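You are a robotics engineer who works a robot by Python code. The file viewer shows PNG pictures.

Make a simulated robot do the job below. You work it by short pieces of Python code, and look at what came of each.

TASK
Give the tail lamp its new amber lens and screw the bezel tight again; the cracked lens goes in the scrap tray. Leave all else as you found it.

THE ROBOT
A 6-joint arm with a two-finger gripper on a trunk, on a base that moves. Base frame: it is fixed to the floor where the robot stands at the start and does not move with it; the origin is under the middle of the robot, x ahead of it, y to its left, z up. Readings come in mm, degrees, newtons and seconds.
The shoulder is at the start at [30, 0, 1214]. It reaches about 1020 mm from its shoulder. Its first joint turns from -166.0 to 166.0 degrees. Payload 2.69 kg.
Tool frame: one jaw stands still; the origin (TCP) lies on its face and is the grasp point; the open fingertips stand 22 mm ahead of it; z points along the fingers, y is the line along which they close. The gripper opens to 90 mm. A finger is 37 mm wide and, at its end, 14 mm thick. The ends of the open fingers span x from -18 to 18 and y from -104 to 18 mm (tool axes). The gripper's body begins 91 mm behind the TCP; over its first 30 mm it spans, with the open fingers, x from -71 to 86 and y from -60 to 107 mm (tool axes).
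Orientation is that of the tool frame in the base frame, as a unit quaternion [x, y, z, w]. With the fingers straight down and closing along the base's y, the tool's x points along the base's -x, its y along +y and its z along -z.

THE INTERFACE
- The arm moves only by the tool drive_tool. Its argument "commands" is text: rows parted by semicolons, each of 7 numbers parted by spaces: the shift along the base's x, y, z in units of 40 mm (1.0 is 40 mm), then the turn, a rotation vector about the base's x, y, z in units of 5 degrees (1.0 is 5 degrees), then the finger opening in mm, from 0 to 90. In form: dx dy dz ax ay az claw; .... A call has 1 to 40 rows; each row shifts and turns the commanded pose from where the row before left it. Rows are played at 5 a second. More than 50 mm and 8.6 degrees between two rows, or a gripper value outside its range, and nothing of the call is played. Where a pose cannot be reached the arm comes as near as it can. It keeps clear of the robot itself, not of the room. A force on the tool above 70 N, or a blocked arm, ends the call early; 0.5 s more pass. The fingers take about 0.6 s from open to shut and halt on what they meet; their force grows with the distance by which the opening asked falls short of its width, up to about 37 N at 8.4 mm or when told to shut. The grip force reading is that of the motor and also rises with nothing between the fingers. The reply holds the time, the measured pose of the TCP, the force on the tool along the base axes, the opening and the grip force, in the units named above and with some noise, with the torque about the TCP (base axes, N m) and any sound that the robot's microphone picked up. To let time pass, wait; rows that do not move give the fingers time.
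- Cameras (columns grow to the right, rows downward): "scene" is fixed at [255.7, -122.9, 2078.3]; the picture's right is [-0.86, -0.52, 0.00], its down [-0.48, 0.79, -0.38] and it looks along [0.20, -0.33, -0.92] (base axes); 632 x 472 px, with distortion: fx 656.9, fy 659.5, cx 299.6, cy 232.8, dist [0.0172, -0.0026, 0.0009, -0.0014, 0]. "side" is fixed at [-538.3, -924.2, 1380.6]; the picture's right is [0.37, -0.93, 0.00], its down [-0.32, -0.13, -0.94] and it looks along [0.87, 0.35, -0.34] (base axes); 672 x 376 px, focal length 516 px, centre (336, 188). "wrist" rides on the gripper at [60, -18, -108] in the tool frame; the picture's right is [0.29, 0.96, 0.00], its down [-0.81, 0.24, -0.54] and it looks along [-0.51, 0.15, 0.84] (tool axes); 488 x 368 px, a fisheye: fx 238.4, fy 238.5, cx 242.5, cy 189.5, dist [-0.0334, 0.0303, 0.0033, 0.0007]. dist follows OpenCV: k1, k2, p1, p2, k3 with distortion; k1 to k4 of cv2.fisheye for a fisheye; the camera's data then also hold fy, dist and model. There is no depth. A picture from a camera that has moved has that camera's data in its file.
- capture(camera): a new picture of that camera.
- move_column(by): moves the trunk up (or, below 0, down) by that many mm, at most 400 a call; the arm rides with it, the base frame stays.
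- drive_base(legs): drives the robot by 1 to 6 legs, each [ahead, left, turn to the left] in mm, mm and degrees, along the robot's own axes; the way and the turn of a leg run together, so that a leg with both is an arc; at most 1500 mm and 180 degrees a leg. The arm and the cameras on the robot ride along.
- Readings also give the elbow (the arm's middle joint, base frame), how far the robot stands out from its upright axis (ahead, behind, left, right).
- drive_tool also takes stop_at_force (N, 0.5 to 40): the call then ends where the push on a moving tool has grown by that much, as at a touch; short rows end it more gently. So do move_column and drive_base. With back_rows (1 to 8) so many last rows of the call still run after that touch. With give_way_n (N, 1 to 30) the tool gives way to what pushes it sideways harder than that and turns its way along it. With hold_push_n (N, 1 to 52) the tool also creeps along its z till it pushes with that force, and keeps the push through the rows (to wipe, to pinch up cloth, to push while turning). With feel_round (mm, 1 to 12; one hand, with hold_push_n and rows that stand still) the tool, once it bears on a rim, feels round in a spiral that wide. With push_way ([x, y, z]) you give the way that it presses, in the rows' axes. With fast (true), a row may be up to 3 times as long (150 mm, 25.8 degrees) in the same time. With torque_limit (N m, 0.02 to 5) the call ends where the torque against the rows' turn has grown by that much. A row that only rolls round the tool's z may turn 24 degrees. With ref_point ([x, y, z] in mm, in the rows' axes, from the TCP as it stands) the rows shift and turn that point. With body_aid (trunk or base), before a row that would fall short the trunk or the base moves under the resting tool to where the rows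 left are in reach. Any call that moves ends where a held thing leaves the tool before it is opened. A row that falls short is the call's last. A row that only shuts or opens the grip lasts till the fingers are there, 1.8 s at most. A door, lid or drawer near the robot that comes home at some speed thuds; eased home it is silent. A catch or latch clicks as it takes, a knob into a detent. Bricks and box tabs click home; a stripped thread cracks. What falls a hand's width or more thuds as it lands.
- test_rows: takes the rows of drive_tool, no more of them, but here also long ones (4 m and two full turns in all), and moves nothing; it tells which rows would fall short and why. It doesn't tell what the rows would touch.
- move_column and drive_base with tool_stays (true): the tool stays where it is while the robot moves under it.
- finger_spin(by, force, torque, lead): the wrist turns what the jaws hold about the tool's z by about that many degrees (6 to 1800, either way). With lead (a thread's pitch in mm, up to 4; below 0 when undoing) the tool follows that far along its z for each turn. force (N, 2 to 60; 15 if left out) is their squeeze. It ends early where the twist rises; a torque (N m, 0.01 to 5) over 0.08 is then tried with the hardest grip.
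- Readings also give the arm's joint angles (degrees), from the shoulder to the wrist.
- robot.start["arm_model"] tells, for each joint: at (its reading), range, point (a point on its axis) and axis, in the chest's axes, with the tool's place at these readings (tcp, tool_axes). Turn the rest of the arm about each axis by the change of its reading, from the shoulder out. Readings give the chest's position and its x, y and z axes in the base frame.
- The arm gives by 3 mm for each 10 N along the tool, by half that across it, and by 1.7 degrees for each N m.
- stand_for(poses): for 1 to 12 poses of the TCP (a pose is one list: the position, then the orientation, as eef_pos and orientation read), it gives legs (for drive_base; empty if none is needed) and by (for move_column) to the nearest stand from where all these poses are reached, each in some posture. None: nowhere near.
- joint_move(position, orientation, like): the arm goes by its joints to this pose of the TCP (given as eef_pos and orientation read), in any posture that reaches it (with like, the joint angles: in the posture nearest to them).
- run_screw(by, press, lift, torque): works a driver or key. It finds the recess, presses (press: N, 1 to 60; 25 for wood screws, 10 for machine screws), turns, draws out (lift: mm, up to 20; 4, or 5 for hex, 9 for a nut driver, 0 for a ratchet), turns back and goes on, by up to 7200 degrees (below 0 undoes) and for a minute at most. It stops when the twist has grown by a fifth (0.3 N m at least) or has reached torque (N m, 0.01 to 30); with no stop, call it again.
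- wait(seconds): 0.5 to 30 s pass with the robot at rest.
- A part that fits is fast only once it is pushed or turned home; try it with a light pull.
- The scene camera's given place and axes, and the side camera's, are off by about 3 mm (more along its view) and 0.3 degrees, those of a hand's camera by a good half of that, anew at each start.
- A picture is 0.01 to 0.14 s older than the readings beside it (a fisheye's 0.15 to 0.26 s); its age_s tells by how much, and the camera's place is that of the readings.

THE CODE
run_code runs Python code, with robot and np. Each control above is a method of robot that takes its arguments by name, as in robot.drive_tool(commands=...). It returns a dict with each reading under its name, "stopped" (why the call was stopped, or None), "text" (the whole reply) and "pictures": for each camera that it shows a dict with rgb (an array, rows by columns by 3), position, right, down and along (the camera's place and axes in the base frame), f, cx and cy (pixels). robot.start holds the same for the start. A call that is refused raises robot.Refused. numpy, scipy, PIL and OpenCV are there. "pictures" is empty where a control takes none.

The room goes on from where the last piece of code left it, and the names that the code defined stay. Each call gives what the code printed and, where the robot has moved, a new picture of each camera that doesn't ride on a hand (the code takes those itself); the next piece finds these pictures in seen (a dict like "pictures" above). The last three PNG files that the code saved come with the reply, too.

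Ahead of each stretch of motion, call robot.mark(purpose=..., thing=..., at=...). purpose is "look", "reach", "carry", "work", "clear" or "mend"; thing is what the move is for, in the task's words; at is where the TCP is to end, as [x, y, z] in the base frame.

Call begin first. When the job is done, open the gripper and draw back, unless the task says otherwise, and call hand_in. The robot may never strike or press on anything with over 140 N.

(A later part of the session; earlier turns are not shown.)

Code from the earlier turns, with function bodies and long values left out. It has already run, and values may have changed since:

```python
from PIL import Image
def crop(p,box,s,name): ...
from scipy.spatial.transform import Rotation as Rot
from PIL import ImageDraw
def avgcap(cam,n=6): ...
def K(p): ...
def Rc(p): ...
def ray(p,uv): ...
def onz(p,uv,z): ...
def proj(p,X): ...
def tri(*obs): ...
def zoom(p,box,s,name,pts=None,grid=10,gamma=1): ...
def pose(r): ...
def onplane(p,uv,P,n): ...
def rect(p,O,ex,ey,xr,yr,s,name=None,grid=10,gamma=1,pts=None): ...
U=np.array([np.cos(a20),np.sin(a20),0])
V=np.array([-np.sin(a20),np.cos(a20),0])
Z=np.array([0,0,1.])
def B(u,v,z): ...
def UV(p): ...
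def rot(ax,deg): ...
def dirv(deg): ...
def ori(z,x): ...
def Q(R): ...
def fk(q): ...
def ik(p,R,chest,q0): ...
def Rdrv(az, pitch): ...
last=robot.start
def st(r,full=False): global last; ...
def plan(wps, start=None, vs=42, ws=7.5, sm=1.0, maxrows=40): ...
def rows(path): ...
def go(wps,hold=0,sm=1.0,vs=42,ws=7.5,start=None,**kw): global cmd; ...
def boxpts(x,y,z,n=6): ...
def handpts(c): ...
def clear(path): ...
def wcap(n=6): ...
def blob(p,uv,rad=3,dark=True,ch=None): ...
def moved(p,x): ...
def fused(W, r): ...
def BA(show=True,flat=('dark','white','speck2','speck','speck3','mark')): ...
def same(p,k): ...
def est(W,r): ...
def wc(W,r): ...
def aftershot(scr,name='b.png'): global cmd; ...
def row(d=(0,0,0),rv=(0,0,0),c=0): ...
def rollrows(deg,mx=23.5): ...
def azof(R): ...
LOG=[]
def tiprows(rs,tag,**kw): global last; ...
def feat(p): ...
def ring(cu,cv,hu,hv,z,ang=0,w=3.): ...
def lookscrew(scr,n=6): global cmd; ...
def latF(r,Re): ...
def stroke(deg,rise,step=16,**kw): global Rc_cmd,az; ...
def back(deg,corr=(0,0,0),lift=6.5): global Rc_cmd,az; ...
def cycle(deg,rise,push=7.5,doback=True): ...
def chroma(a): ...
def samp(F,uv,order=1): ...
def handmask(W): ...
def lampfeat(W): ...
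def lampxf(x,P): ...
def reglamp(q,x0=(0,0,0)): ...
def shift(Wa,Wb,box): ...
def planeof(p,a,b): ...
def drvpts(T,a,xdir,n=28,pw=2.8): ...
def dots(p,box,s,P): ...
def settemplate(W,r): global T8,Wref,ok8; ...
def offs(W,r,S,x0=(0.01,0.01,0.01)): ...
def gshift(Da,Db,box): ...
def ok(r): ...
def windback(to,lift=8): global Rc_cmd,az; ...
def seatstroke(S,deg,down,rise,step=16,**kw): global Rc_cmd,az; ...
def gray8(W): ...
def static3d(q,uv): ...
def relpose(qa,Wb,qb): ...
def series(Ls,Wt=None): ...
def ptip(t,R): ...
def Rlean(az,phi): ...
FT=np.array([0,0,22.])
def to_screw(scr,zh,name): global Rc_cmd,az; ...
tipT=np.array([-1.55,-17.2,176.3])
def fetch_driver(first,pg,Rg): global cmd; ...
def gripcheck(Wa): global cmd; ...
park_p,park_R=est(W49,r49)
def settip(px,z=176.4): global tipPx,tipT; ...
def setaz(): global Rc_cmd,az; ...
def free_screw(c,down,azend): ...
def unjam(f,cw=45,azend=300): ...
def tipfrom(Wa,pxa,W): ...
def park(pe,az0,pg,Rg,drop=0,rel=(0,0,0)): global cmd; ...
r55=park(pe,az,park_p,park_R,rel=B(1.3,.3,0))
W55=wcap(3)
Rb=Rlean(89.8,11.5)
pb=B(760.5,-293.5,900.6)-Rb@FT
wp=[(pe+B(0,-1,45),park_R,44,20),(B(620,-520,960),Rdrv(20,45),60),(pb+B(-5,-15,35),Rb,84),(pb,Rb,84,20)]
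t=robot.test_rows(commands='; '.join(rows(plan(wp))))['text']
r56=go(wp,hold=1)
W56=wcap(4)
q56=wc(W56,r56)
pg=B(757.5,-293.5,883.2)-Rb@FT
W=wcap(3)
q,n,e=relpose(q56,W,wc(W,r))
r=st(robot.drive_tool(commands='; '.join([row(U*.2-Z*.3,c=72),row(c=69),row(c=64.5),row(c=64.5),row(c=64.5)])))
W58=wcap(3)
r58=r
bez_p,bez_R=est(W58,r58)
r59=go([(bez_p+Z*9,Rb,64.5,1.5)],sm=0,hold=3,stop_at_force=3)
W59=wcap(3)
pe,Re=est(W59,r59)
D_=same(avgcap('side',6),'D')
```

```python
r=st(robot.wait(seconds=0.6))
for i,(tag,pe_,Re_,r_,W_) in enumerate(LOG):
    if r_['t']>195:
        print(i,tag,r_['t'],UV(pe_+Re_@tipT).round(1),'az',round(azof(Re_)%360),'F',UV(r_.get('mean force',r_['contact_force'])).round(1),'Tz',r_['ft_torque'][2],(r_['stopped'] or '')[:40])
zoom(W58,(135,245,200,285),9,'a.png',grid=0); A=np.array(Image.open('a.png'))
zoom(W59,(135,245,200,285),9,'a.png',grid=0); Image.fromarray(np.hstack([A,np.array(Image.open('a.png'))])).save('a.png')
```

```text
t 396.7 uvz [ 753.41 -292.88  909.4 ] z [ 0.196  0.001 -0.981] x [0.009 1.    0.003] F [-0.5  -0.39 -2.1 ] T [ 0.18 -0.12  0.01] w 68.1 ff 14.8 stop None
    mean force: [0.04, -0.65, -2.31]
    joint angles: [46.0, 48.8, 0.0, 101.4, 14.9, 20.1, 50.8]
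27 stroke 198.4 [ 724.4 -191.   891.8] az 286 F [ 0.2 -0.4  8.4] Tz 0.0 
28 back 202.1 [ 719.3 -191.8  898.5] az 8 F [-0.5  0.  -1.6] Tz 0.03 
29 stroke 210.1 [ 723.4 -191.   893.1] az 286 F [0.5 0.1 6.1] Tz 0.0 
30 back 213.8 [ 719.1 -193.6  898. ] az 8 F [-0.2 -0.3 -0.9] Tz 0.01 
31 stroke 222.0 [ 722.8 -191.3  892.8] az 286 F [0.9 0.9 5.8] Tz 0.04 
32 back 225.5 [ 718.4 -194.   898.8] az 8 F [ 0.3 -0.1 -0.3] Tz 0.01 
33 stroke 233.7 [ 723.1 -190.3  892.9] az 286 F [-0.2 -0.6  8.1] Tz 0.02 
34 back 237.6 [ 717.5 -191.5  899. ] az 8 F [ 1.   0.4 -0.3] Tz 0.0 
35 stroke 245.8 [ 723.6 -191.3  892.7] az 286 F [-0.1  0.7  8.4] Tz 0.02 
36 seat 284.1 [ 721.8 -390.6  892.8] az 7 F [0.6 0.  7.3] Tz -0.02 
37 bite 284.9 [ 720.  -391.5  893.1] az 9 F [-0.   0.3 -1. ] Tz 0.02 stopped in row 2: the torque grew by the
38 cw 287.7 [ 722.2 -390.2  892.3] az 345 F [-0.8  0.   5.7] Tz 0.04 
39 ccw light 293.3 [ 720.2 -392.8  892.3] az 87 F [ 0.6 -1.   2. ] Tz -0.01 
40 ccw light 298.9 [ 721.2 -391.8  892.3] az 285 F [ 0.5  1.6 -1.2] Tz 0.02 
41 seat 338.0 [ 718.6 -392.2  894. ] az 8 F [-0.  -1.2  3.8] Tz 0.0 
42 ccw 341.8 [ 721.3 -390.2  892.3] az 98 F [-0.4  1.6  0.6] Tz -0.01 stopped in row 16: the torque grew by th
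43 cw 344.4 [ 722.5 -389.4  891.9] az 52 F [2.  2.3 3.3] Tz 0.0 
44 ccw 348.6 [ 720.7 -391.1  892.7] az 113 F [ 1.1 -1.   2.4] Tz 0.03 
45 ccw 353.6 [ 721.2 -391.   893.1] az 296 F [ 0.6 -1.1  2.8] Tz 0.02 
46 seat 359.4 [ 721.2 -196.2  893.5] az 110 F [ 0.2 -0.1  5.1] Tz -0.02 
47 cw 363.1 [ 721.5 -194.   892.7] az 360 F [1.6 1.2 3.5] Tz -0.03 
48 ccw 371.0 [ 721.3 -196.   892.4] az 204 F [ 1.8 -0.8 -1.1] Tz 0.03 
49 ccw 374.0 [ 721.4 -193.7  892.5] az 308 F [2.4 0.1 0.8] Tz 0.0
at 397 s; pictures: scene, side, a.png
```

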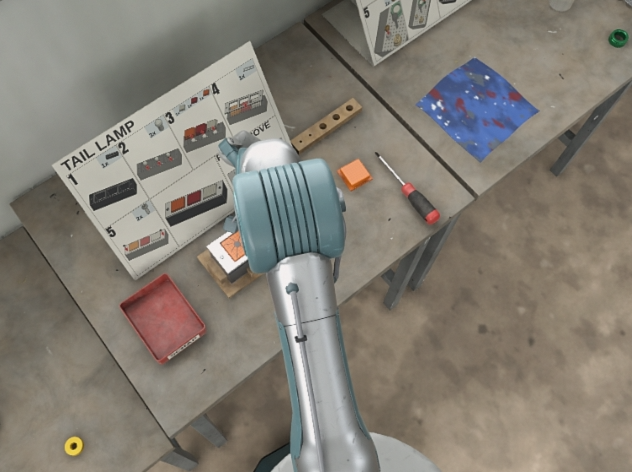

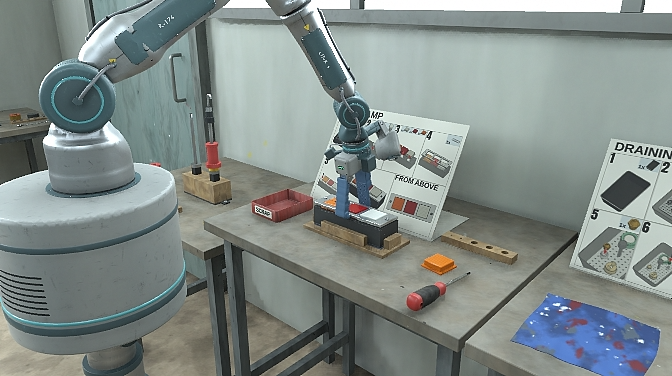

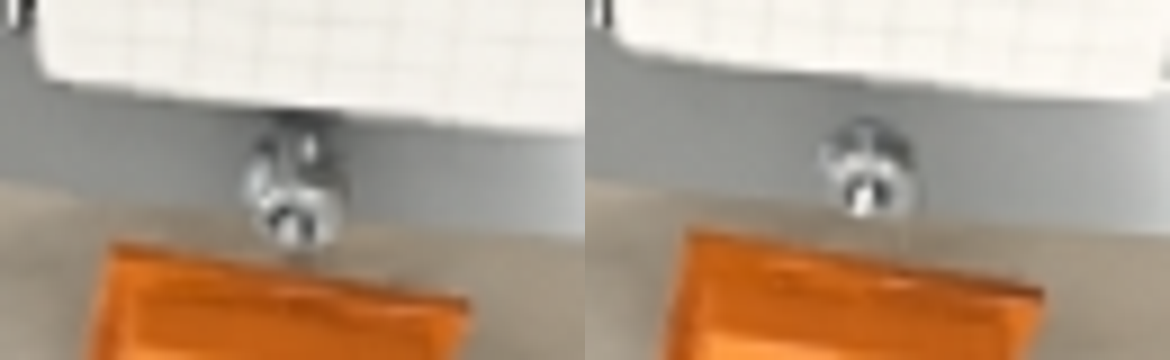

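```python
import re
rs_=sorted([(v['t'],k) for k,v in list(globals().items()) if isinstance(v,dict) and 'eef_pos' in v and 't' in v])
for t_,k in rs_:
    v=globals()[k]
    if t_>60: print(k,t_,UV(v['eef_pos']).round(1),'az',round(azof(pose(v)[1])%360),'F',UV(v.get('mean force',v['contact_force'])).round(1),'T',UV(v['ft_torque']).round(2),'w',v['gripper_width'],[l for l in v['text'].split('\n') if not re.match(r'(t:|eef_pos|orientation|contact_force|ft_torque|gripper_width|finger_force|elbow|trunk travel|robot x|stands out|chest|joint|mean)',l)])
for i,(tag,pe_,Re_,r_,W_) in enumerate(LOG[:27]):
    print(i,tag,r_['t'],UV(pe_+Re_@tipT).round(1),'az',round(azof(Re_)%360),'F',UV(r_.get('mean force',r_['contact_force'])).round(1),'Tz',r_['ft_torque'][2],(r_['stopped'] or '')[:40])
```

```text
r10 88.4 [ 718.6 -390.3 1073.2] az 263 F [-0.4  0.3 -1.4] T [-0.02  0.03  0.01] w 32.0 ['turned: -738.0']
r11 92.1 [ 727.6 -412.7 1073.3] az 7 F [ 0.6  0.2 -1.3] T [0.02 0.02 0.01] w 32.0 []
r12 93.4 [ 728.5 -411.3 1071. ] az 8 F [ 0.6 -0.3 -1. ] T [-0.    0.01  0.03] w 32.0 ["stopped in row 4: the force on the tool changed by as much as was asked; the commanded pose now lies on the row's line, as far along as the tool got"]
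r13 94.6 [ 725.4 -409.5 1069. ] az 8 F [-0.2 -0.8  3.5] T [-0.07  0.07 -0.01] w 32.0 []
r14 97.5 [ 736.6 -385.5 1068.5] az 103 F [ 1.4 -1.2  6. ] T [-0.2   0.02  0.02] w 32.0 []
r18 146.1 [ 727.3 -394.2 1075. ] az 333 F [ 0.4 -0.4 -0.4] T [ 0.02  0.06 -0.01] w 0.2 ['out of reach, approached as far as the arm can: row 16 (row 16: joint 6 at its end (1 is at the shoulder); short by 1.0 mm and 8.0 degrees)']
r19 148.5 [ 661.7 -445.6 1126.1] az 3 F [-0.5  0.   0. ] T [-0.02 -0.01 -0.03] w 55.4 []
r20 150.3 [ 678.9 -435.6 1059.9] az 2 F [-0.   0.3  0.3] T [-0.02  0.02 -0.03] w 45.7 []
r21 152.2 [ 679.8 -429.4 1062.5] az 3 F [ 0.3 -0.2 -0. ] T [-0.07  0.07 -0.02] w 28.1 []
r22 154.1 [ 724.7 -408.2 1070.3] az 7 F [-1.  -0.6  2. ] T [-0.12  0.25 -0.03] w 28.1 []
r23 155.1 [ 723.6 -407.8 1069.1] az 8 F [ 0.8 -0.  -0.4] T [-0.02 -0.04  0.  ] w 28.1 ['stopped in row 3: the torque grew by the amount asked; the commanded pose is now the measured one']
r24 157.4 [ 721.8 -212.5 1075.6] az 8 F [-1.1  0.  -1.5] T [-0.01 -0.   -0.03] w 28.1 []
r25 165.8 [ 735.  -190.5 1067.7] az 112 F [-0.1  0.4  4. ] T [ 0.03  0.11 -0.01] w 28.1 []
r26 172.2 [ 708.2 -199.1 1067.6] az 286 F [-1.5  0.8 10.7] T [0.07 0.26 0.  ] w 28.1 []
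r27 189.6 [ 707.5 -198.6 1067.8] az 286 F [-1.5 -0.4 10.8] T [-0.01  0.15  0.  ] w 28.1 []
r28 245.8 [ 707.6 -199.2 1069.4] az 286 F [-0.1  0.7  8.4] T [0.24 0.01 0.02] w 28.1 []
r29 253.3 [ 554.9 -609.7  846.2] az 10 F [0.3 1.3 0.2] T [ 0.01  0.   -0.01] w 28.1 []
r30 256.1 [ 554.7 -612.6  839. ] az 5 F [ 1.  -0.3  1.9] T [ 0.08 -0.05 -0.06] w 40.1 []
r31 261.1 [ 757.  -293.7  925.5] az 91 F [0.  1.1 0.4] T [0.   0.   0.01] w 83.6 []
r32 262.7 [ 753.3 -292.5  904.2] az 90 F [-0.5  0.5 -0.8] T [-0.04 -0.01 -0.01] w 75.4 []
r33 264.1 [ 753.  -294.2  904.9] az 91 F [-0.2 -0.3  0.8] T [-0.01  0.19  0.05] w 68.5 []
r34 265.7 [ 752.8 -293.8  913.8] az 90 F [-0.5  0.8 -2. ] T [ 0.14 -0.03 -0.06] w 68.5 []
r35 267.1 [ 752.6 -294.   905.3] az 91 F [ 0.3 -1.6  3.1] T [-0.18  0.11  0.06] w 68.5 []
r36 275.9 [ 555.1 -611.1  838.5] az 3 F [-0.1  1.2  1.6] T [ 0.14 -0.04  0.02] w 28.9 []
r37 278.1 [ 555.8 -608.9  837.2] az 298 F [-0.2 -0.7  1.8] T [-0.02  0.06  0.01] w 28.7 []
r38 282.6 [ 724.3 -411.5 1078.4] az 8 F [ 0.2  0.1 -1.4] T [-0.03 -0.01  0.  ] w 28.7 []
r39 284.9 [ 725.6 -409.3 1068.7] az 9 F [-0.   0.3 -1. ] T [-0.06 -0.02  0.02] w 28.7 ['stopped in row 2: the torque grew by the amount asked; the commanded pose is now the measured one']
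r40 287.7 [ 718.3 -409.2 1069.5] az 345 F [-0.8  0.   5.7] T [0.11 0.04 0.04] w 28.7 []
r41 293.3 [ 737.6 -393.3 1068.9] az 87 F [ 0.6 -1.   2. ] T [-0.24  0.04 -0.01] w 28.7 []
r42 298.9 [ 704.4 -397.6 1068.5] az 285 F [ 0.5  1.6 -1.2] T [0.12 0.01 0.02] w 28.7 []
r43 309.5 [ 555.  -611.   837.5] az 298 F [0.4 1.1 3. ] T [-0.01  0.07 -0.03] w 39.4 []
r44 314.5 [ 757.4 -292.6  923.7] az 89 F [-0.2  0.6 -0.9] T [-0.    0.01 -0.02] w 84.7 []
r45 317.3 [ 752.  -294.2  906.1] az 90 F [-1.2 -0.   2. ] T [ 0.02  0.2  -0.01] w 68.4 []
r46 318.9 [ 751.8 -293.5  914.1] az 90 F [ 0.4 -0.4 -3.1] T [-0.19 -0.06  0.01] w 68.4 []
r47 321.3 [ 751.4 -294.4  914.3] az 90 F [-0.  -0.4 -2.8] T [-0.2  -0.06 -0.03] w 68.0 []
r48 323.1 [ 753.  -293.8  907.6] az 90 F [1.2 0.6 6.7] T [ 0.1   0.37 -0.1 ] w 68.0 []
r49 332.0 [ 555.2 -609.8  837.2] az 300 F [0.4 1.1 4.1] T [-0.02  0.1   0.01] w 28.4 []
r50 336.5 [ 723.2 -411.9 1075.3] az 8 F [ 0.7 -0.4 -1. ] T [-0.04 -0.   -0.01] w 28.4 []
r51 341.8 [ 738.7 -386.6 1068.7] az 98 F [-0.4  1.6  0.6] T [ 0.29  0.1  -0.01] w 28.4 ['stopped in row 16: the torque grew by the amount asked; the commanded pose is now the measured one']
r52 353.6 [ 709.3 -402.4 1069.3] az 296 F [ 0.6 -1.1  2.8] T [-0.14 -0.01  0.02] w 28.4 []
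r53 358.1 [ 736.2 -186.9 1075.4] az 110 F [ 0.1 -0.1 -0.8] T [-0.04 -0.05 -0.06] w 28.4 []
r54 374.0 [ 707.4 -207.3 1068.5] az 308 F [2.4 0.1 0.8] T [ 0.09 -0.34  0.  ] w 28.4 []
r_ 374.0 [ 707.4 -207.3 1068.5] az 308 F [2.4 0.1 0.8] T [ 0.09 -0.34  0.  ] w 28.4 []
r55 385.7 [ 555.9 -612.3  839. ] az 301 F [1.7 0.3 0.1] T [-0.02  0.    0.01] w 39.8 []
r56 391.5 [ 757.2 -295.   920.1] az 90 F [ 0.3  0.3 -0.1] T [-0.01  0.02  0.01] w 83.4 []
r57 392.8 [ 751.7 -292.8  906.3] az 90 F [ 0.   0.4 -0.5] T [ 0.05 -0.01 -0.01] w 74.8 []
r58 394.4 [ 751.7 -292.6  905.1] az 90 F [0.2 0.3 1. ] T [-0.1   0.09 -0.02] w 68.6 []
r59 396.1 [ 753.4 -292.9  909.3] az 89 F [ 0.4  0.6 -2. ] T [ 0.13 -0.05  0.05] w 68.1 ["stopped in row 6: the force on the tool changed by as much as was asked; the commanded pose now lies on the row's line, as far along as the tool got"]
last 396.7 [ 753.4 -292.9  909.4] az 89 F [ 0.3 -0.6 -2.3] T [ 0.18 -0.12  0.01] w 68.1 []
r 396.7 [ 753.4 -292.9  909.4] az 89 F [ 0.3 -0.6 -2.3] T [ 0.18 -0.12  0.01] w 68.1 []
0 back 92.1 [ 722.1 -395.8  897. ] az 7 F [ 0.6  0.2 -1.3] Tz 0.01 
1 seat 93.4 [ 723.2 -393.7  894.8] az 8 F [ 0.6 -0.3 -1. ] Tz 0.03 stopped in row 4: the force on the tool 
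2 seat 94.6 [ 719.6 -392.8  892.7] az 8 F [-0.2 -0.8  3.5] Tz -0.01 
3 turn 97.5 [ 719.8 -391.7  892.3] az 103 F [ 1.4 -1.2  6. ] Tz 0.02 
4 stroke 100.9 [ 719.9 -393.   892.1] az 283 F [-0.1 -0.1  8.2] Tz -0.02 
5 reseat 105.0 [ 720.  -392.1  892.4] az 8 F [-0.6 -1.4  7.7] Tz 0.0 
6 stroke 109.3 [ 720.8 -392.2  893.4] az 283 F [-0.2  0.8  7.2] Tz 0.0 
7 reseat 113.5 [ 719.6 -393.2  894.3] az 7 F [ 0.1 -1.8 10.1] Tz 0.01 
8 stroke 117.8 [ 719.2 -392.7  893.3] az 283 F [0.3 0.6 9.3] Tz -0.01 
9 reseat 121.7 [ 720.8 -390.2  896.1] az 7 F [ 0.1  0.8 11.9] Tz -0.04 
10 stroke 126.1 [ 722.2 -394.   896. ] az 283 F [-0.3 -0.1 12. ] Tz 0.01 
11 reseat 130.1 [ 718.9 -391.5  894. ] az 7 F [-0.6 -0.3  5.2] Tz 0.05 
12 stroke 134.4 [ 720.4 -391.7  893.2] az 283 F [-0.1 -0.8  6.4] Tz 0.01 
13 back 138.2 [ 718.8 -392.5  896.8] az 7 F [ 0.   0.  -0.2] Tz 0.05 
14 stroke 142.4 [ 717.7 -391.8  891.3] az 241 F [ 0.4 -0.1  1.3] Tz 0.0 stopped in row 19: the held thing left t
15 back 146.1 [ 734.3 -374.6  898.6] az 333 F [ 0.4 -0.4 -0.4] Tz -0.01 
16 upright 154.1 [ 719.4 -390.9  894.6] az 7 F [-1.  -0.6  2. ] Tz -0.03 
17 try 155.1 [ 720.1 -390.2  893.1] az 8 F [ 0.8 -0.  -0.4] Tz 0.0 stopped in row 3: the torque grew by the
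18 seat 158.7 [ 719.2 -193.   892.3] az 8 F [-0.  -0.2 -0.4] Tz 0.0 
19 seat 159.8 [ 718.7 -193.3  890.4] az 8 F [-0.1 -0.4  5.5] Tz 0.0 
20 bite 165.8 [ 719.8 -197.7  890.5] az 112 F [-0.1  0.4  4. ] Tz -0.01 
21 bite 172.2 [ 723.2 -192.5  890.6] az 286 F [-1.5  0.8 10.7] Tz 0.0 
22 back 175.9 [ 719.9 -193.6  893.3] az 8 F [ 0.1 -0.6 -0.5] Tz 0.0 
23 stroke 180.8 [ 723.3 -191.1  890.8] az 286 F [0.2 0.3 8. ] Tz 0.0 
24 back 184.7 [ 716.9 -193.8  895.9] az 8 F [-1.   1.  -0.7] Tz 0.01 
25 stroke 189.6 [ 722.9 -190.7  891.6] az 285 F [-1.5 -0.4 10.8] Tz 0.0 
26 back 193.6 [ 720.1 -192.8  896.1] az 8 F [-0.6  0.2 -1.8] Tz -0.03
at 397 s; pictures: none, as the robot has not moved
```

```python
names=[k for k in ['31','32','33','34','44','45','46','47','56','57','58','59'] if 'W'+k in globals()]
print(names); ims=[]
for k in names:
    W_,r_=globals()['W'+k],globals()['r'+k]; q=wc(W_,r_); c=proj(q,B(720.5,-391.5,891))[0].round().astype(int)
    zoom(W_,(c[0]-14,c[1]-14,c[0]+14,c[1]+14),12,'a.png',grid=0); im=Image.open('a.png').copy(); ImageDraw.Draw(im).text((4,4),k,fill=(255,0,0)); ims.append(np.array(im))
while len(ims)%4: ims.append(ims[0]*0)
Image.fromarray(np.vstack([np.hstack(ims[i:i+4]) for i in range(0,len(ims),4)])).save('a.png')
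Wn=wcap(8); Image.fromarray(Wn['rgb'].astype(np.uint8)).resize((1464,1104),Image.BICUBIC).save('w.png')
```

```text
['31', '32', '33', '34', '44', '45', '46', '47', '56', '57', '58', '59']
at 397 s; pictures: a.png, w.png
```

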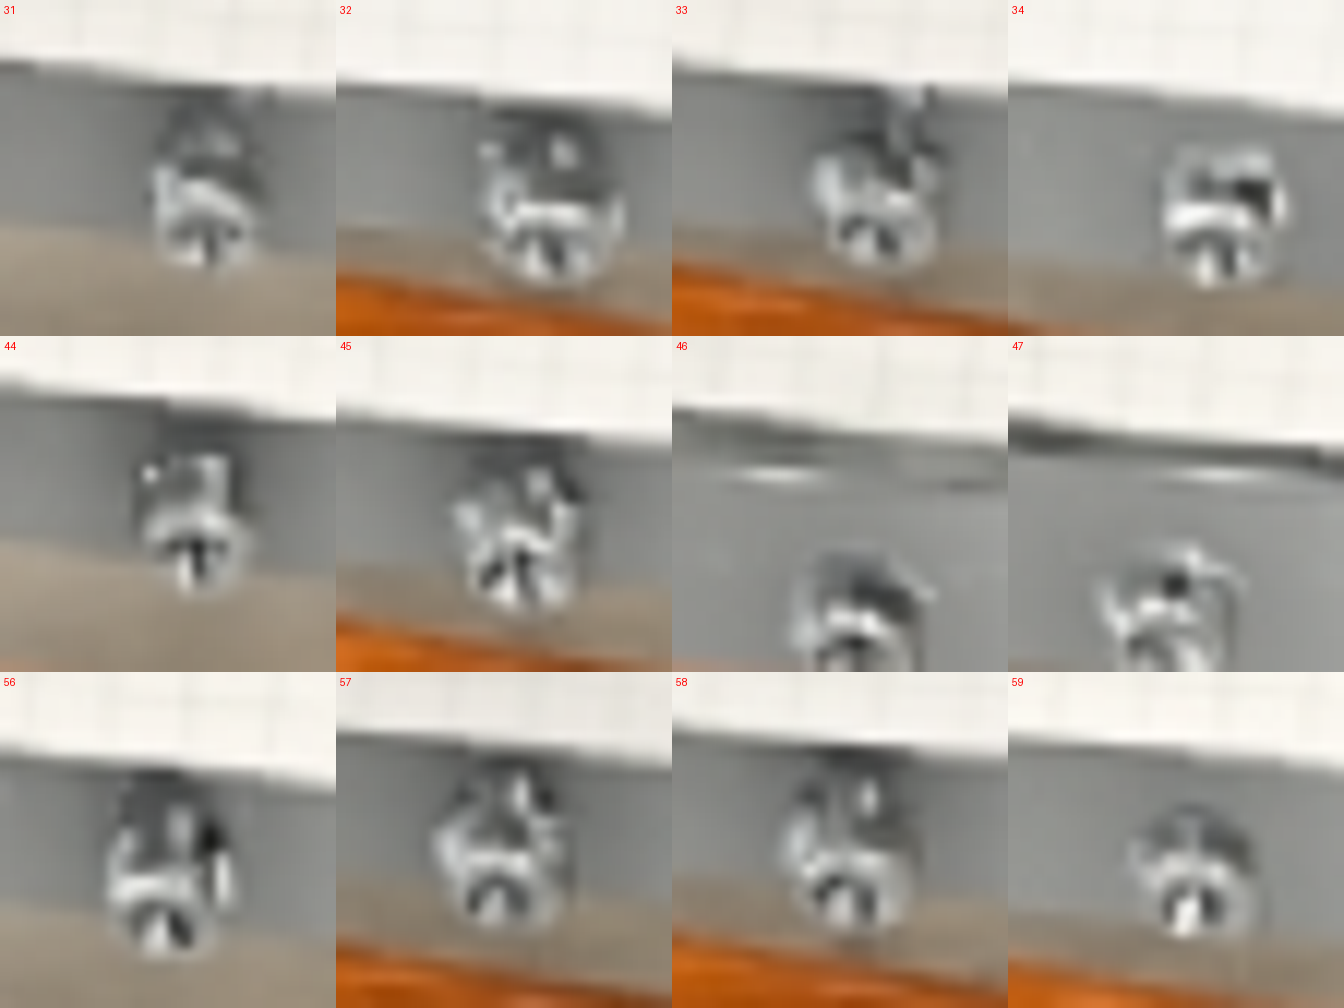

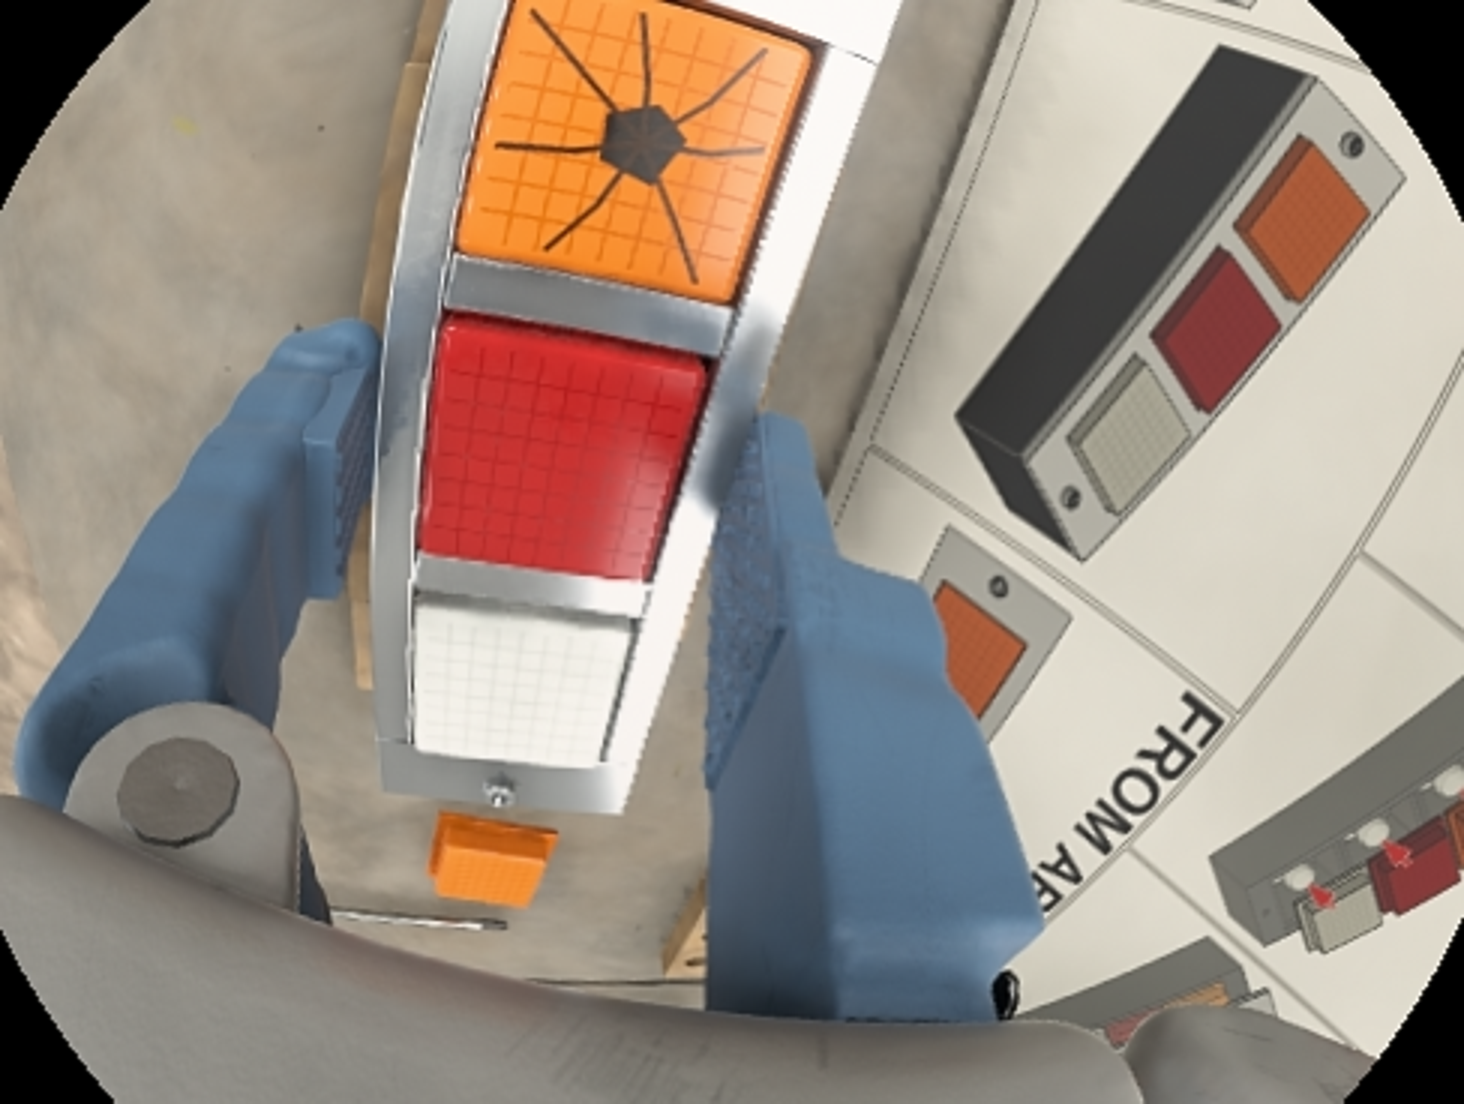

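```python
pe,Re=est(Wn,last); Sw=B(720.5,-391.5,889); print(clear([(pe,Re,0),(pe+U*4,Rot.from_rotvec(np.radians(8)*V).as_matrix()@Re,0)]))
D59=same(avgcap('side',8),'D')
robot.mark(purpose='mend',thing='bezel',at=list(pe))
r60=st(robot.drive_tool(commands='; '.join([row(-V*.25+Z*.1,V*1.0,64.5)]*2+[row(Z*.1,V*1.0,64.5)]*5+[row(c=64.5)]*3),ref_point=[float(x) for x in Sw-pe],torque_limit=.25))
W60=wcap(4); p2,R2=est(W60,r60); print(UV(p2-pe),UV(np.degrees(Rot.from_matrix(R2@Re.T).as_rotvec())))
D60=same(avgcap('side',8),'D'); zoom(D60,(300,185,420,265),9,'d.png',grid=0)
Image.fromarray(np.hstack([W59['rgb'],W60['rgb']]).astype(np.uint8)).resize((1464,552),Image.BICUBIC).save('w.png')
```

```text
[45, 19]
t 399.2 uvz [ 755.62 -293.99  908.  ] z [ 0.081 -0.006 -0.997] x [ 0.005  1.    -0.006] F [-0.7   0.17 -0.4 ] T [-0.02 -0.03  0.03] w 68.1 ff 15.2 stop None
    mean force: [-0.1, -0.15, -0.63]
    joint angles: [44.7, 50.8, 0.0, 95.9, 3.7, 28.7, 62.3]
    joints allow a turn about the tool's z of: [110.0, -230.0]
[ 2.6  -1.47 -2.06] [-0.4   6.58  0.17]
at 399 s; pictures: scene, side, d.png, w.png
```

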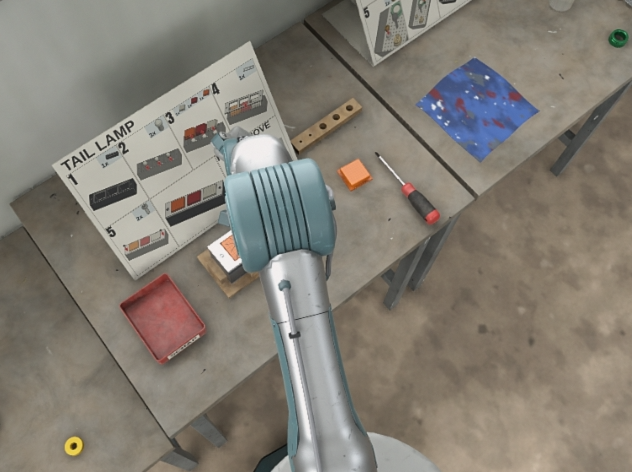

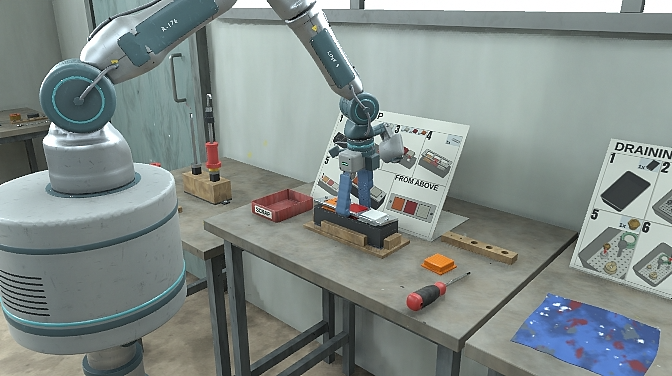

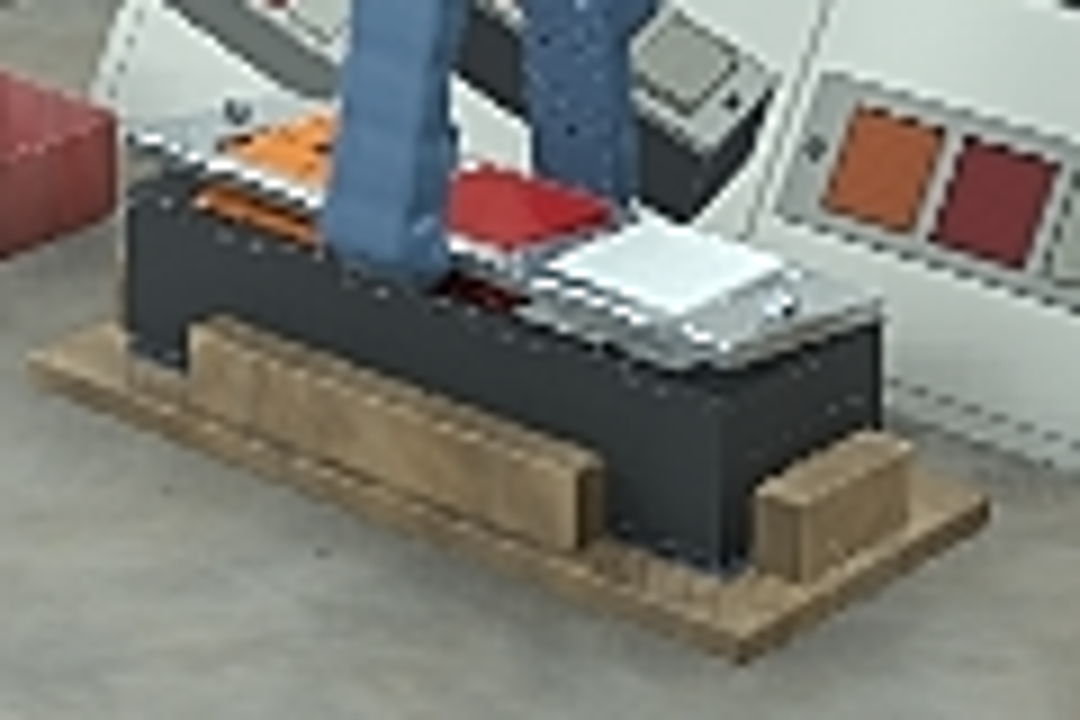

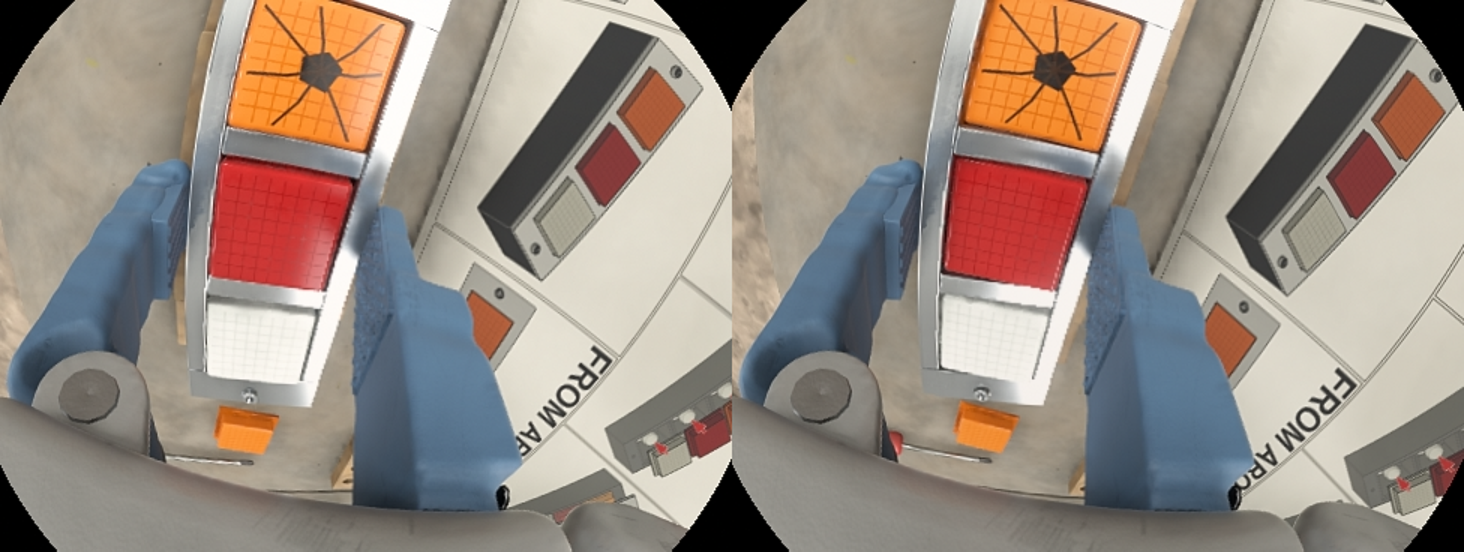

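```python
pe,Re=p2,R2
robot.mark(purpose='carry',thing='bezel',at=list(pe+Z*14))
r61=st(robot.drive_tool(commands='; '.join([row(Z*1.5,c=64.5)]+[row(Z*1.5+V*.15,-V*1.0,64.5)]*7+[row(c=64.5)]*3),ref_point=[float(x) for x in B(720.5,-293,891)-pe],stop_at_force=3))
W61=wcap(4); p2,R2=est(W61,r61); print(UV(p2-bez_p),UV(np.degrees(Rot.from_matrix(R2@bez_R.T).as_rotvec())))
D61=same(avgcap('side',8),'D'); zoom(D61,(300,180,420,260),9,'d.png',grid=0)
Image.fromarray(np.hstack([W60['rgb'],W61['rgb']]).astype(np.uint8)).resize((1464,552),Image.BICUBIC).save('w.png')
```

```text
t 401.6 uvz [ 753.88 -292.71  923.2 ] z [ 0.196 -0.002 -0.981] x [ 0.007  1.    -0.001] F [-0.58  0.43  0.  ] T [ 0.   -0.04 -0.01] w 68.1 ff 15.2 stop None
    mean force: [0.01, -0.28, -0.5]
    joint angles: [45.8, 47.4, 0.0, 101.2, 13.4, 21.6, 52.3]
    joints allow a turn about the tool's z of: [120.0, -220.0]
[ 2.74  0.56 18.23] [ 0.09 -0.13  0.11]
at 402 s; pictures: scene, side, d.png, w.png
```

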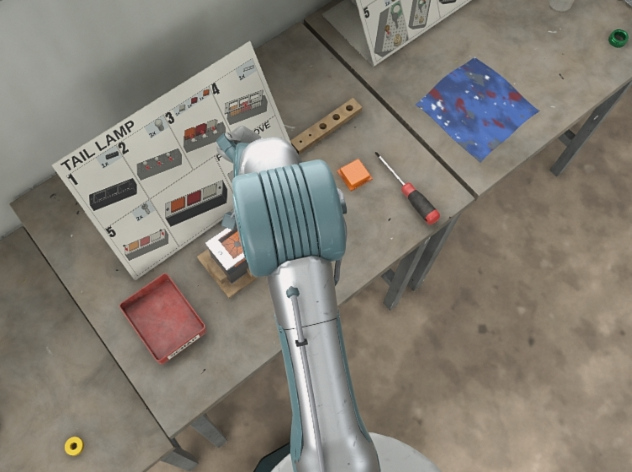

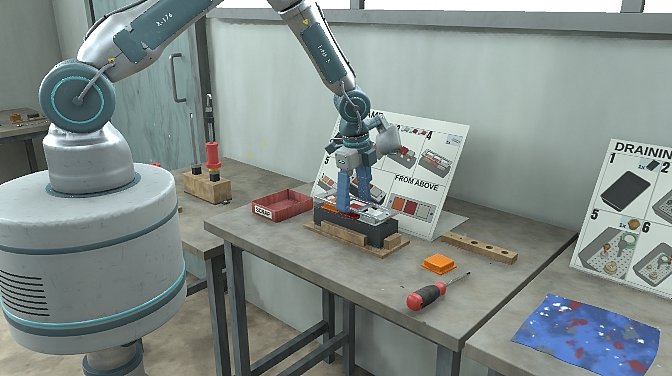

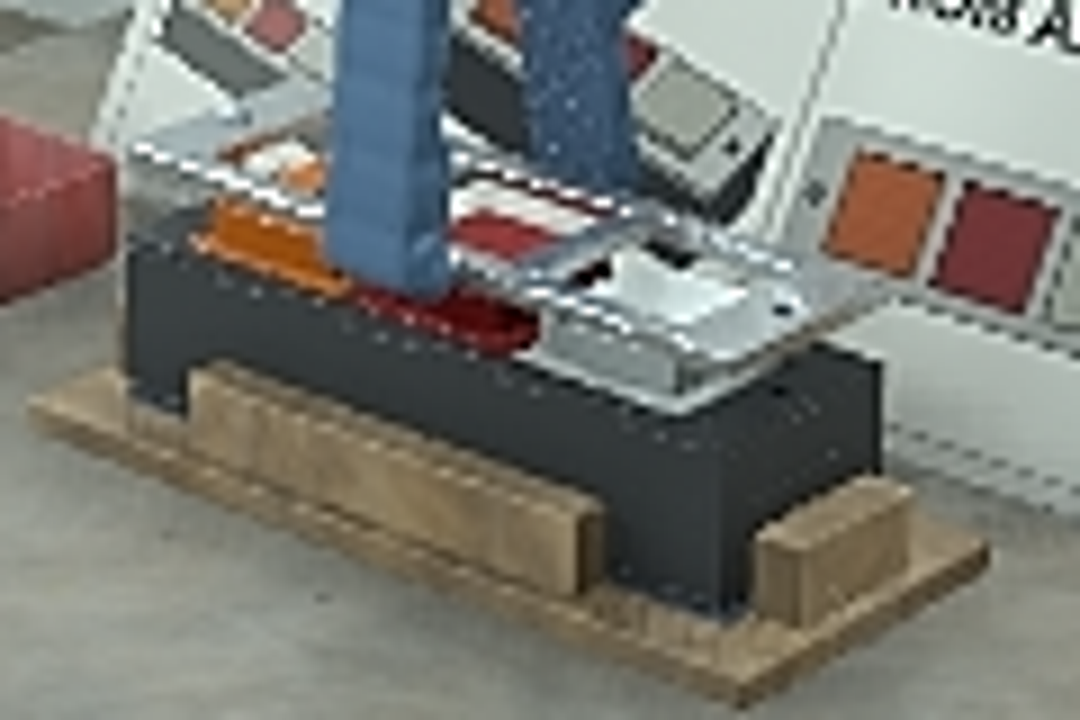

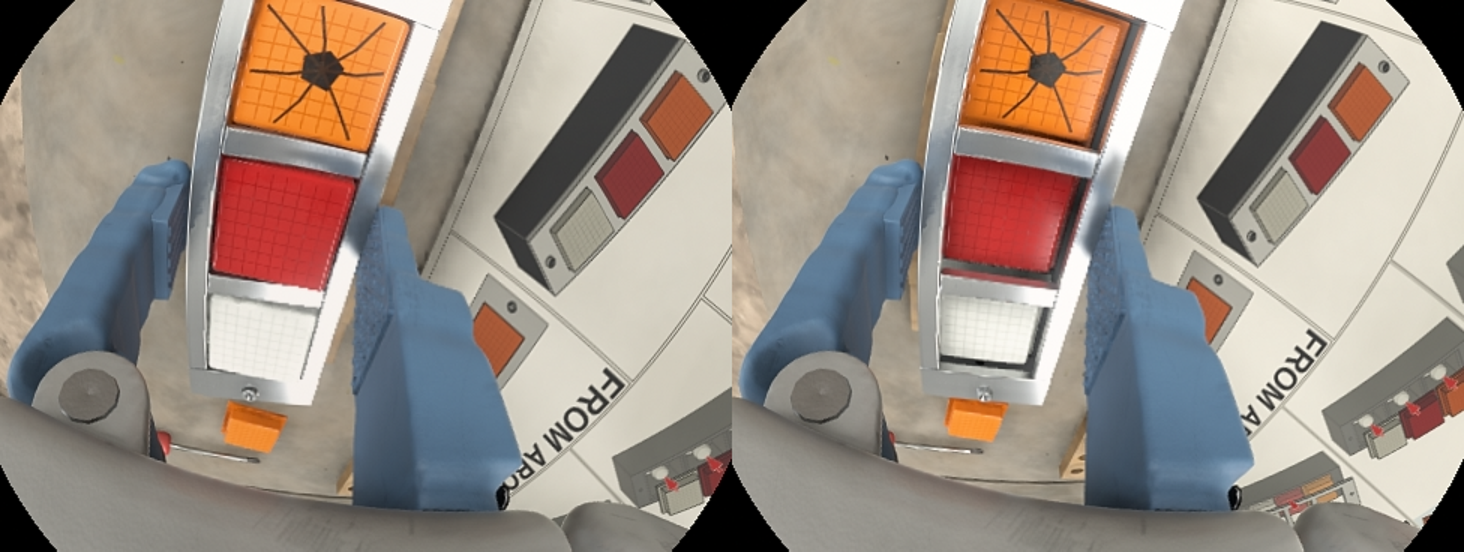

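```python
S61=same(avgcap('scene',8),'S')
rect(S61,B(0,0,855),-V,-U,(-110,200),(-830,-560),3.5,'a.png',grid=20)
cs=[B(641,12,855),B(641,-96,855),B(782,-96,855),B(782,12,855),B(643,-94,819.4)]
zoom(D61,(240,180,330,232),12,'d.png',grid=0,pts=proj(D61,cs))
print(FT)
```

```text
[ 0.  0. 22.]
at 402 s; pictures: a.png, d.png
```

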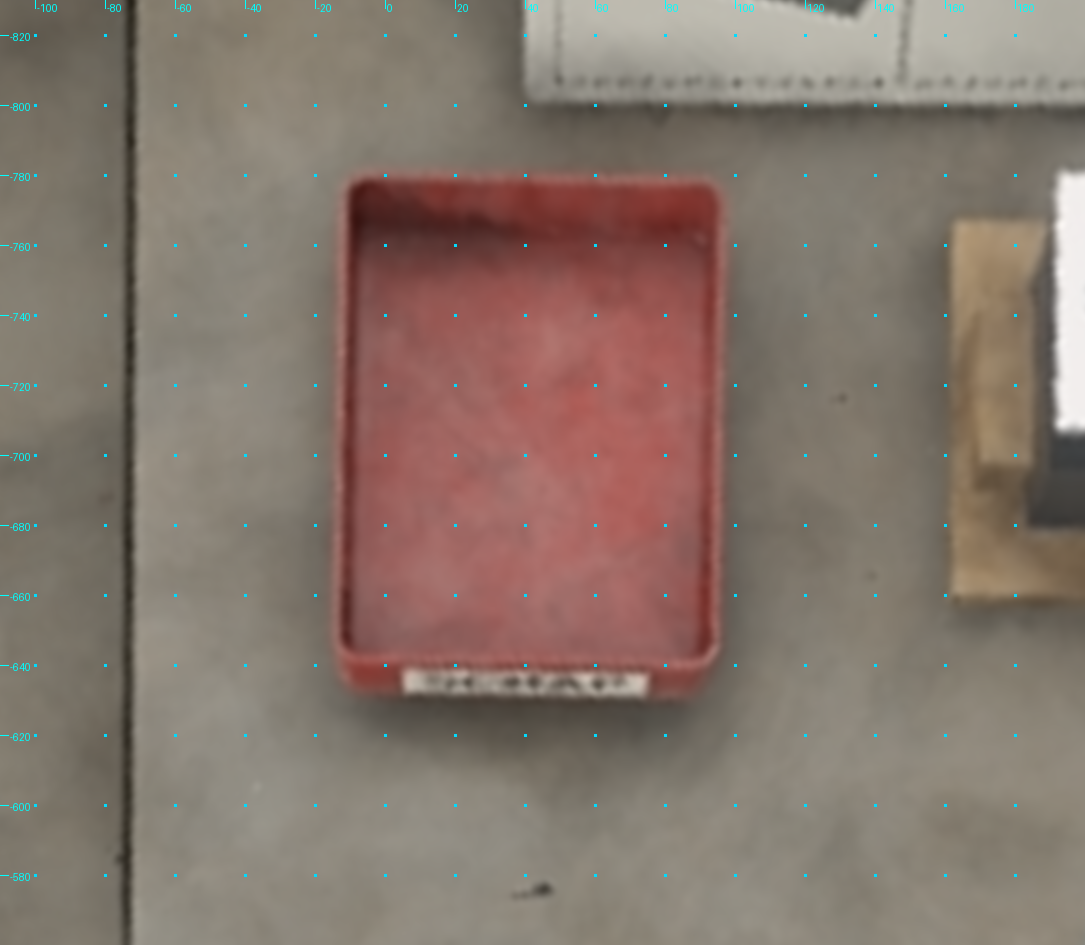

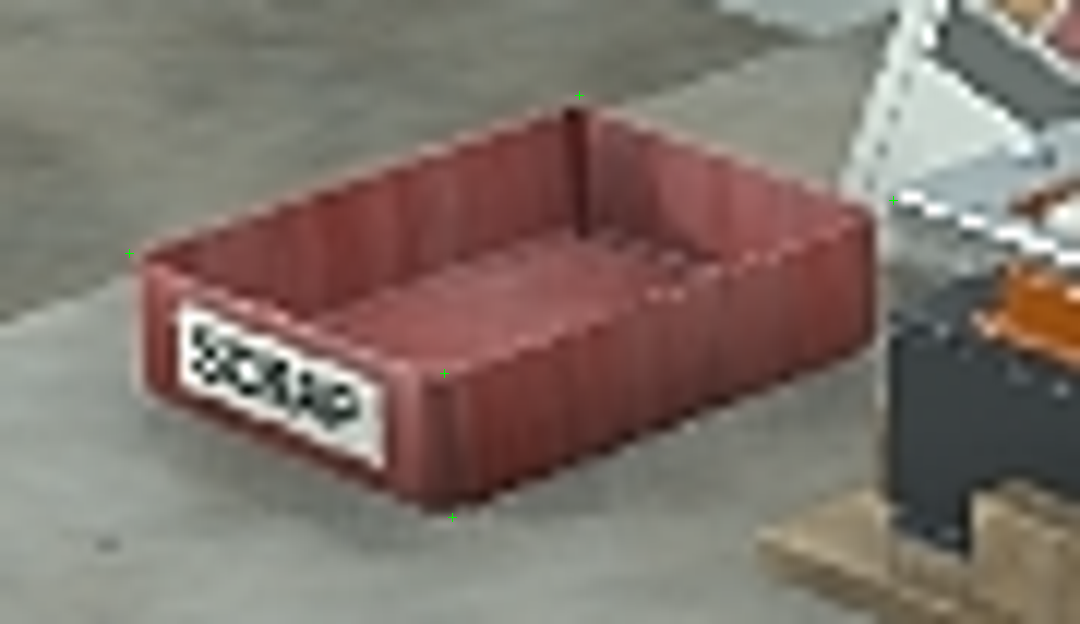

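```python
pe,Re=p2,R2; cmd=(pe,Re,64.5)
Rt=Rot.from_rotvec(np.radians(-1.0)*U+np.radians(-.7)*V).as_matrix()@Rb
pt=B(693,-41,856.2)-Rt@FT
wp=[(pe+B(-4,0,26),Rb,64.5,14),(pt+B(3,-12,52),Rt,64.5,32),(pt+Z*6,Rt,64.5,16)]
path=plan(wp); print(clear(path)); t=robot.test_rows(commands='; '.join(rows(path)))['text']; assert 'every row' in t,t
robot.mark(purpose='carry',thing='bezel',at=list(pt))
r62=go(wp); assert not r62['stopped']
W62=wcap(4); pe,Re=est(W62,r62); print('fixed tip',UV(pe+Re@FT))
D62=same(avgcap('side',8),'D'); zoom(D62,(228,170,340,235),10,'d.png',grid=0)
Image.fromarray(W62['rgb'].astype(np.uint8)).resize((976,736),Image.BICUBIC).save('w.png')
```

```text
[50, 52, 59, 67, 73, 78, 84, 89, 95, 100, 106, 109, 104, 98, 93, 92]
t 405.0 uvz [689.3  -39.85 885.7 ] z [ 0.202 -0.005 -0.979] x [-0.004  1.    -0.006] F [ 0.5   0.08 -0.7 ] T [-0.03  0.01  0.04] w 68.1 ff 14.9 stop None
    joint angles: [18.6, 44.1, 0.0, 123.2, -35.8, 1.1, 126.8]
    joints allow a turn about the tool's z of: [20.0, -360.0]
   rows 15 err [0.95 0.76 2.  ] [0.64 0.53 0.45]
fixed tip [693.74 -39.71 864.1 ]
at 405 s; pictures: scene, side, d.png, w.png
```

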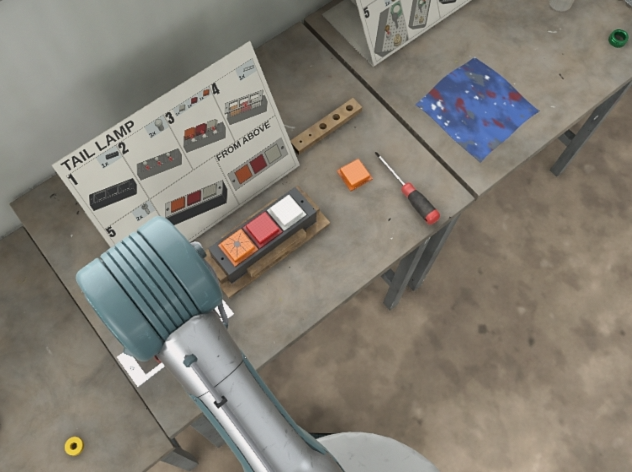

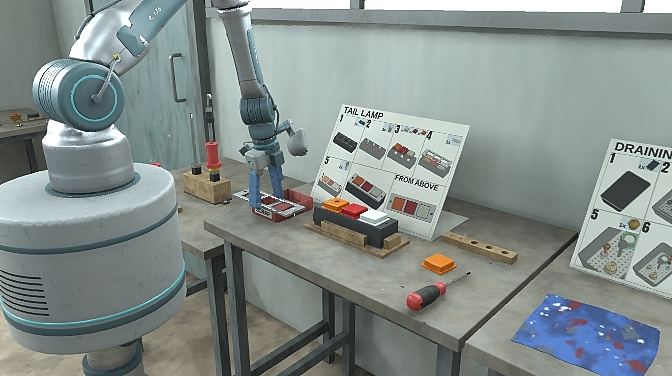

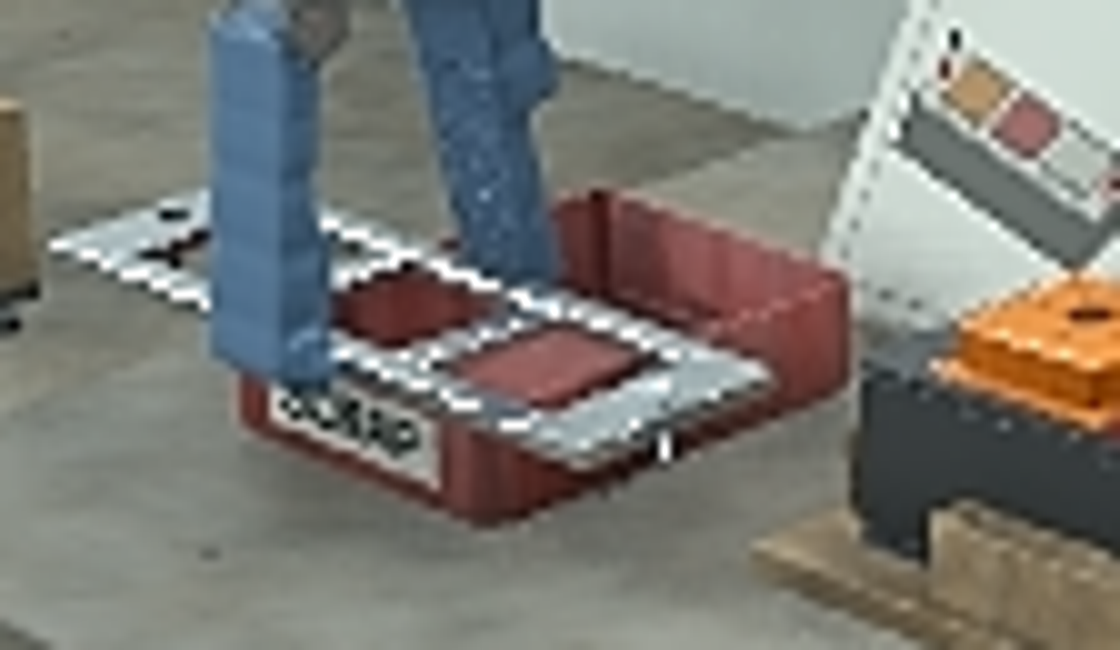

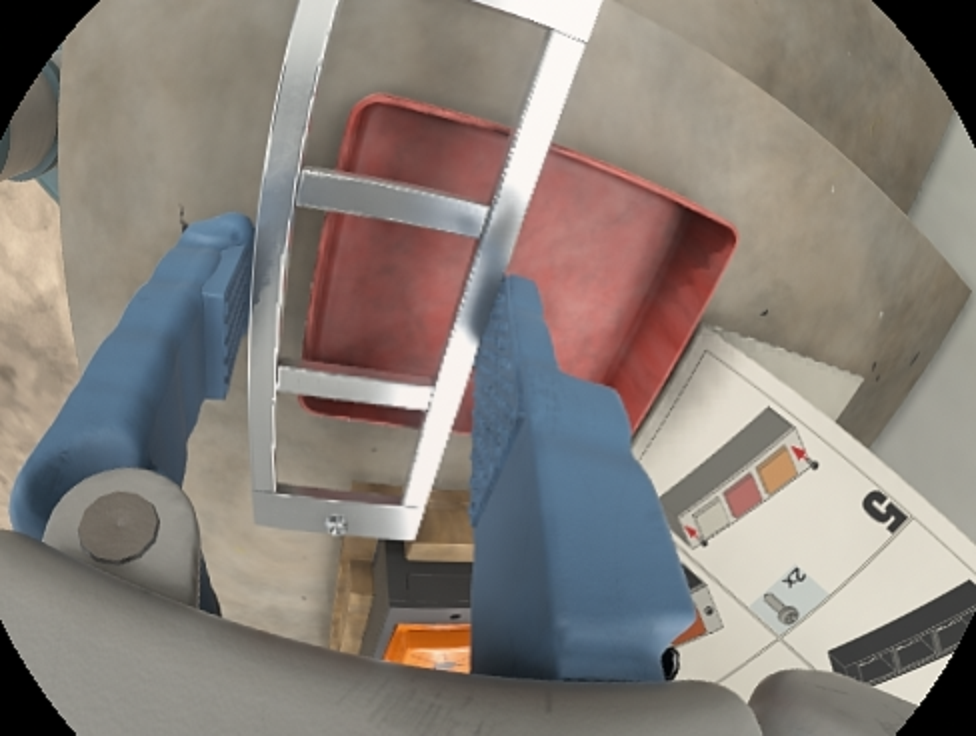

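```python
cmd=(pe,Re,64.5)
wp=[(pe-Z*13,Re,64.5,2)]
t=robot.test_rows(commands='; '.join(rows(plan(wp,sm=0))))['text']; assert 'every row' in t,t
r63=go(wp,sm=0,stop_at_force=2)
W63=wcap(4); pe,Re=est(W63,r63); print('fixed tip',UV(pe+Re@FT))
D63=same(avgcap('side',8),'D'); zoom(D63,(228,170,340,235),10,'d.png',grid=0)
Image.fromarray(np.hstack([W62['rgb'],W63['rgb']]).astype(np.uint8)).resize((1464,552),Image.BICUBIC).save('w.png')
S63=same(avgcap('scene',8),'S'); rect(S63,B(0,0,894.5),-V,-U,(170,420),(-775,-670),4.9,'a.png')
```

```text
Traceback (most recent call last):
  File "code96", line 3, in <module>
    t=robot.test_rows(commands='; '.join(rows(plan(wp,sm=0))))['text']; assert 'every row' in t,t
                                                                               ^^^^^^^^^^^^^^^^
AssertionError: would fall short: row 7 (row 7: joint 6 at its end (1 is at the shoulder); short by 4.0 mm and 1.0 degrees; another posture of the arm reaches the last pose; with body_aid the robot looks for a place from which the rows are in reach)
at 405 s; pictures: scene, side
```

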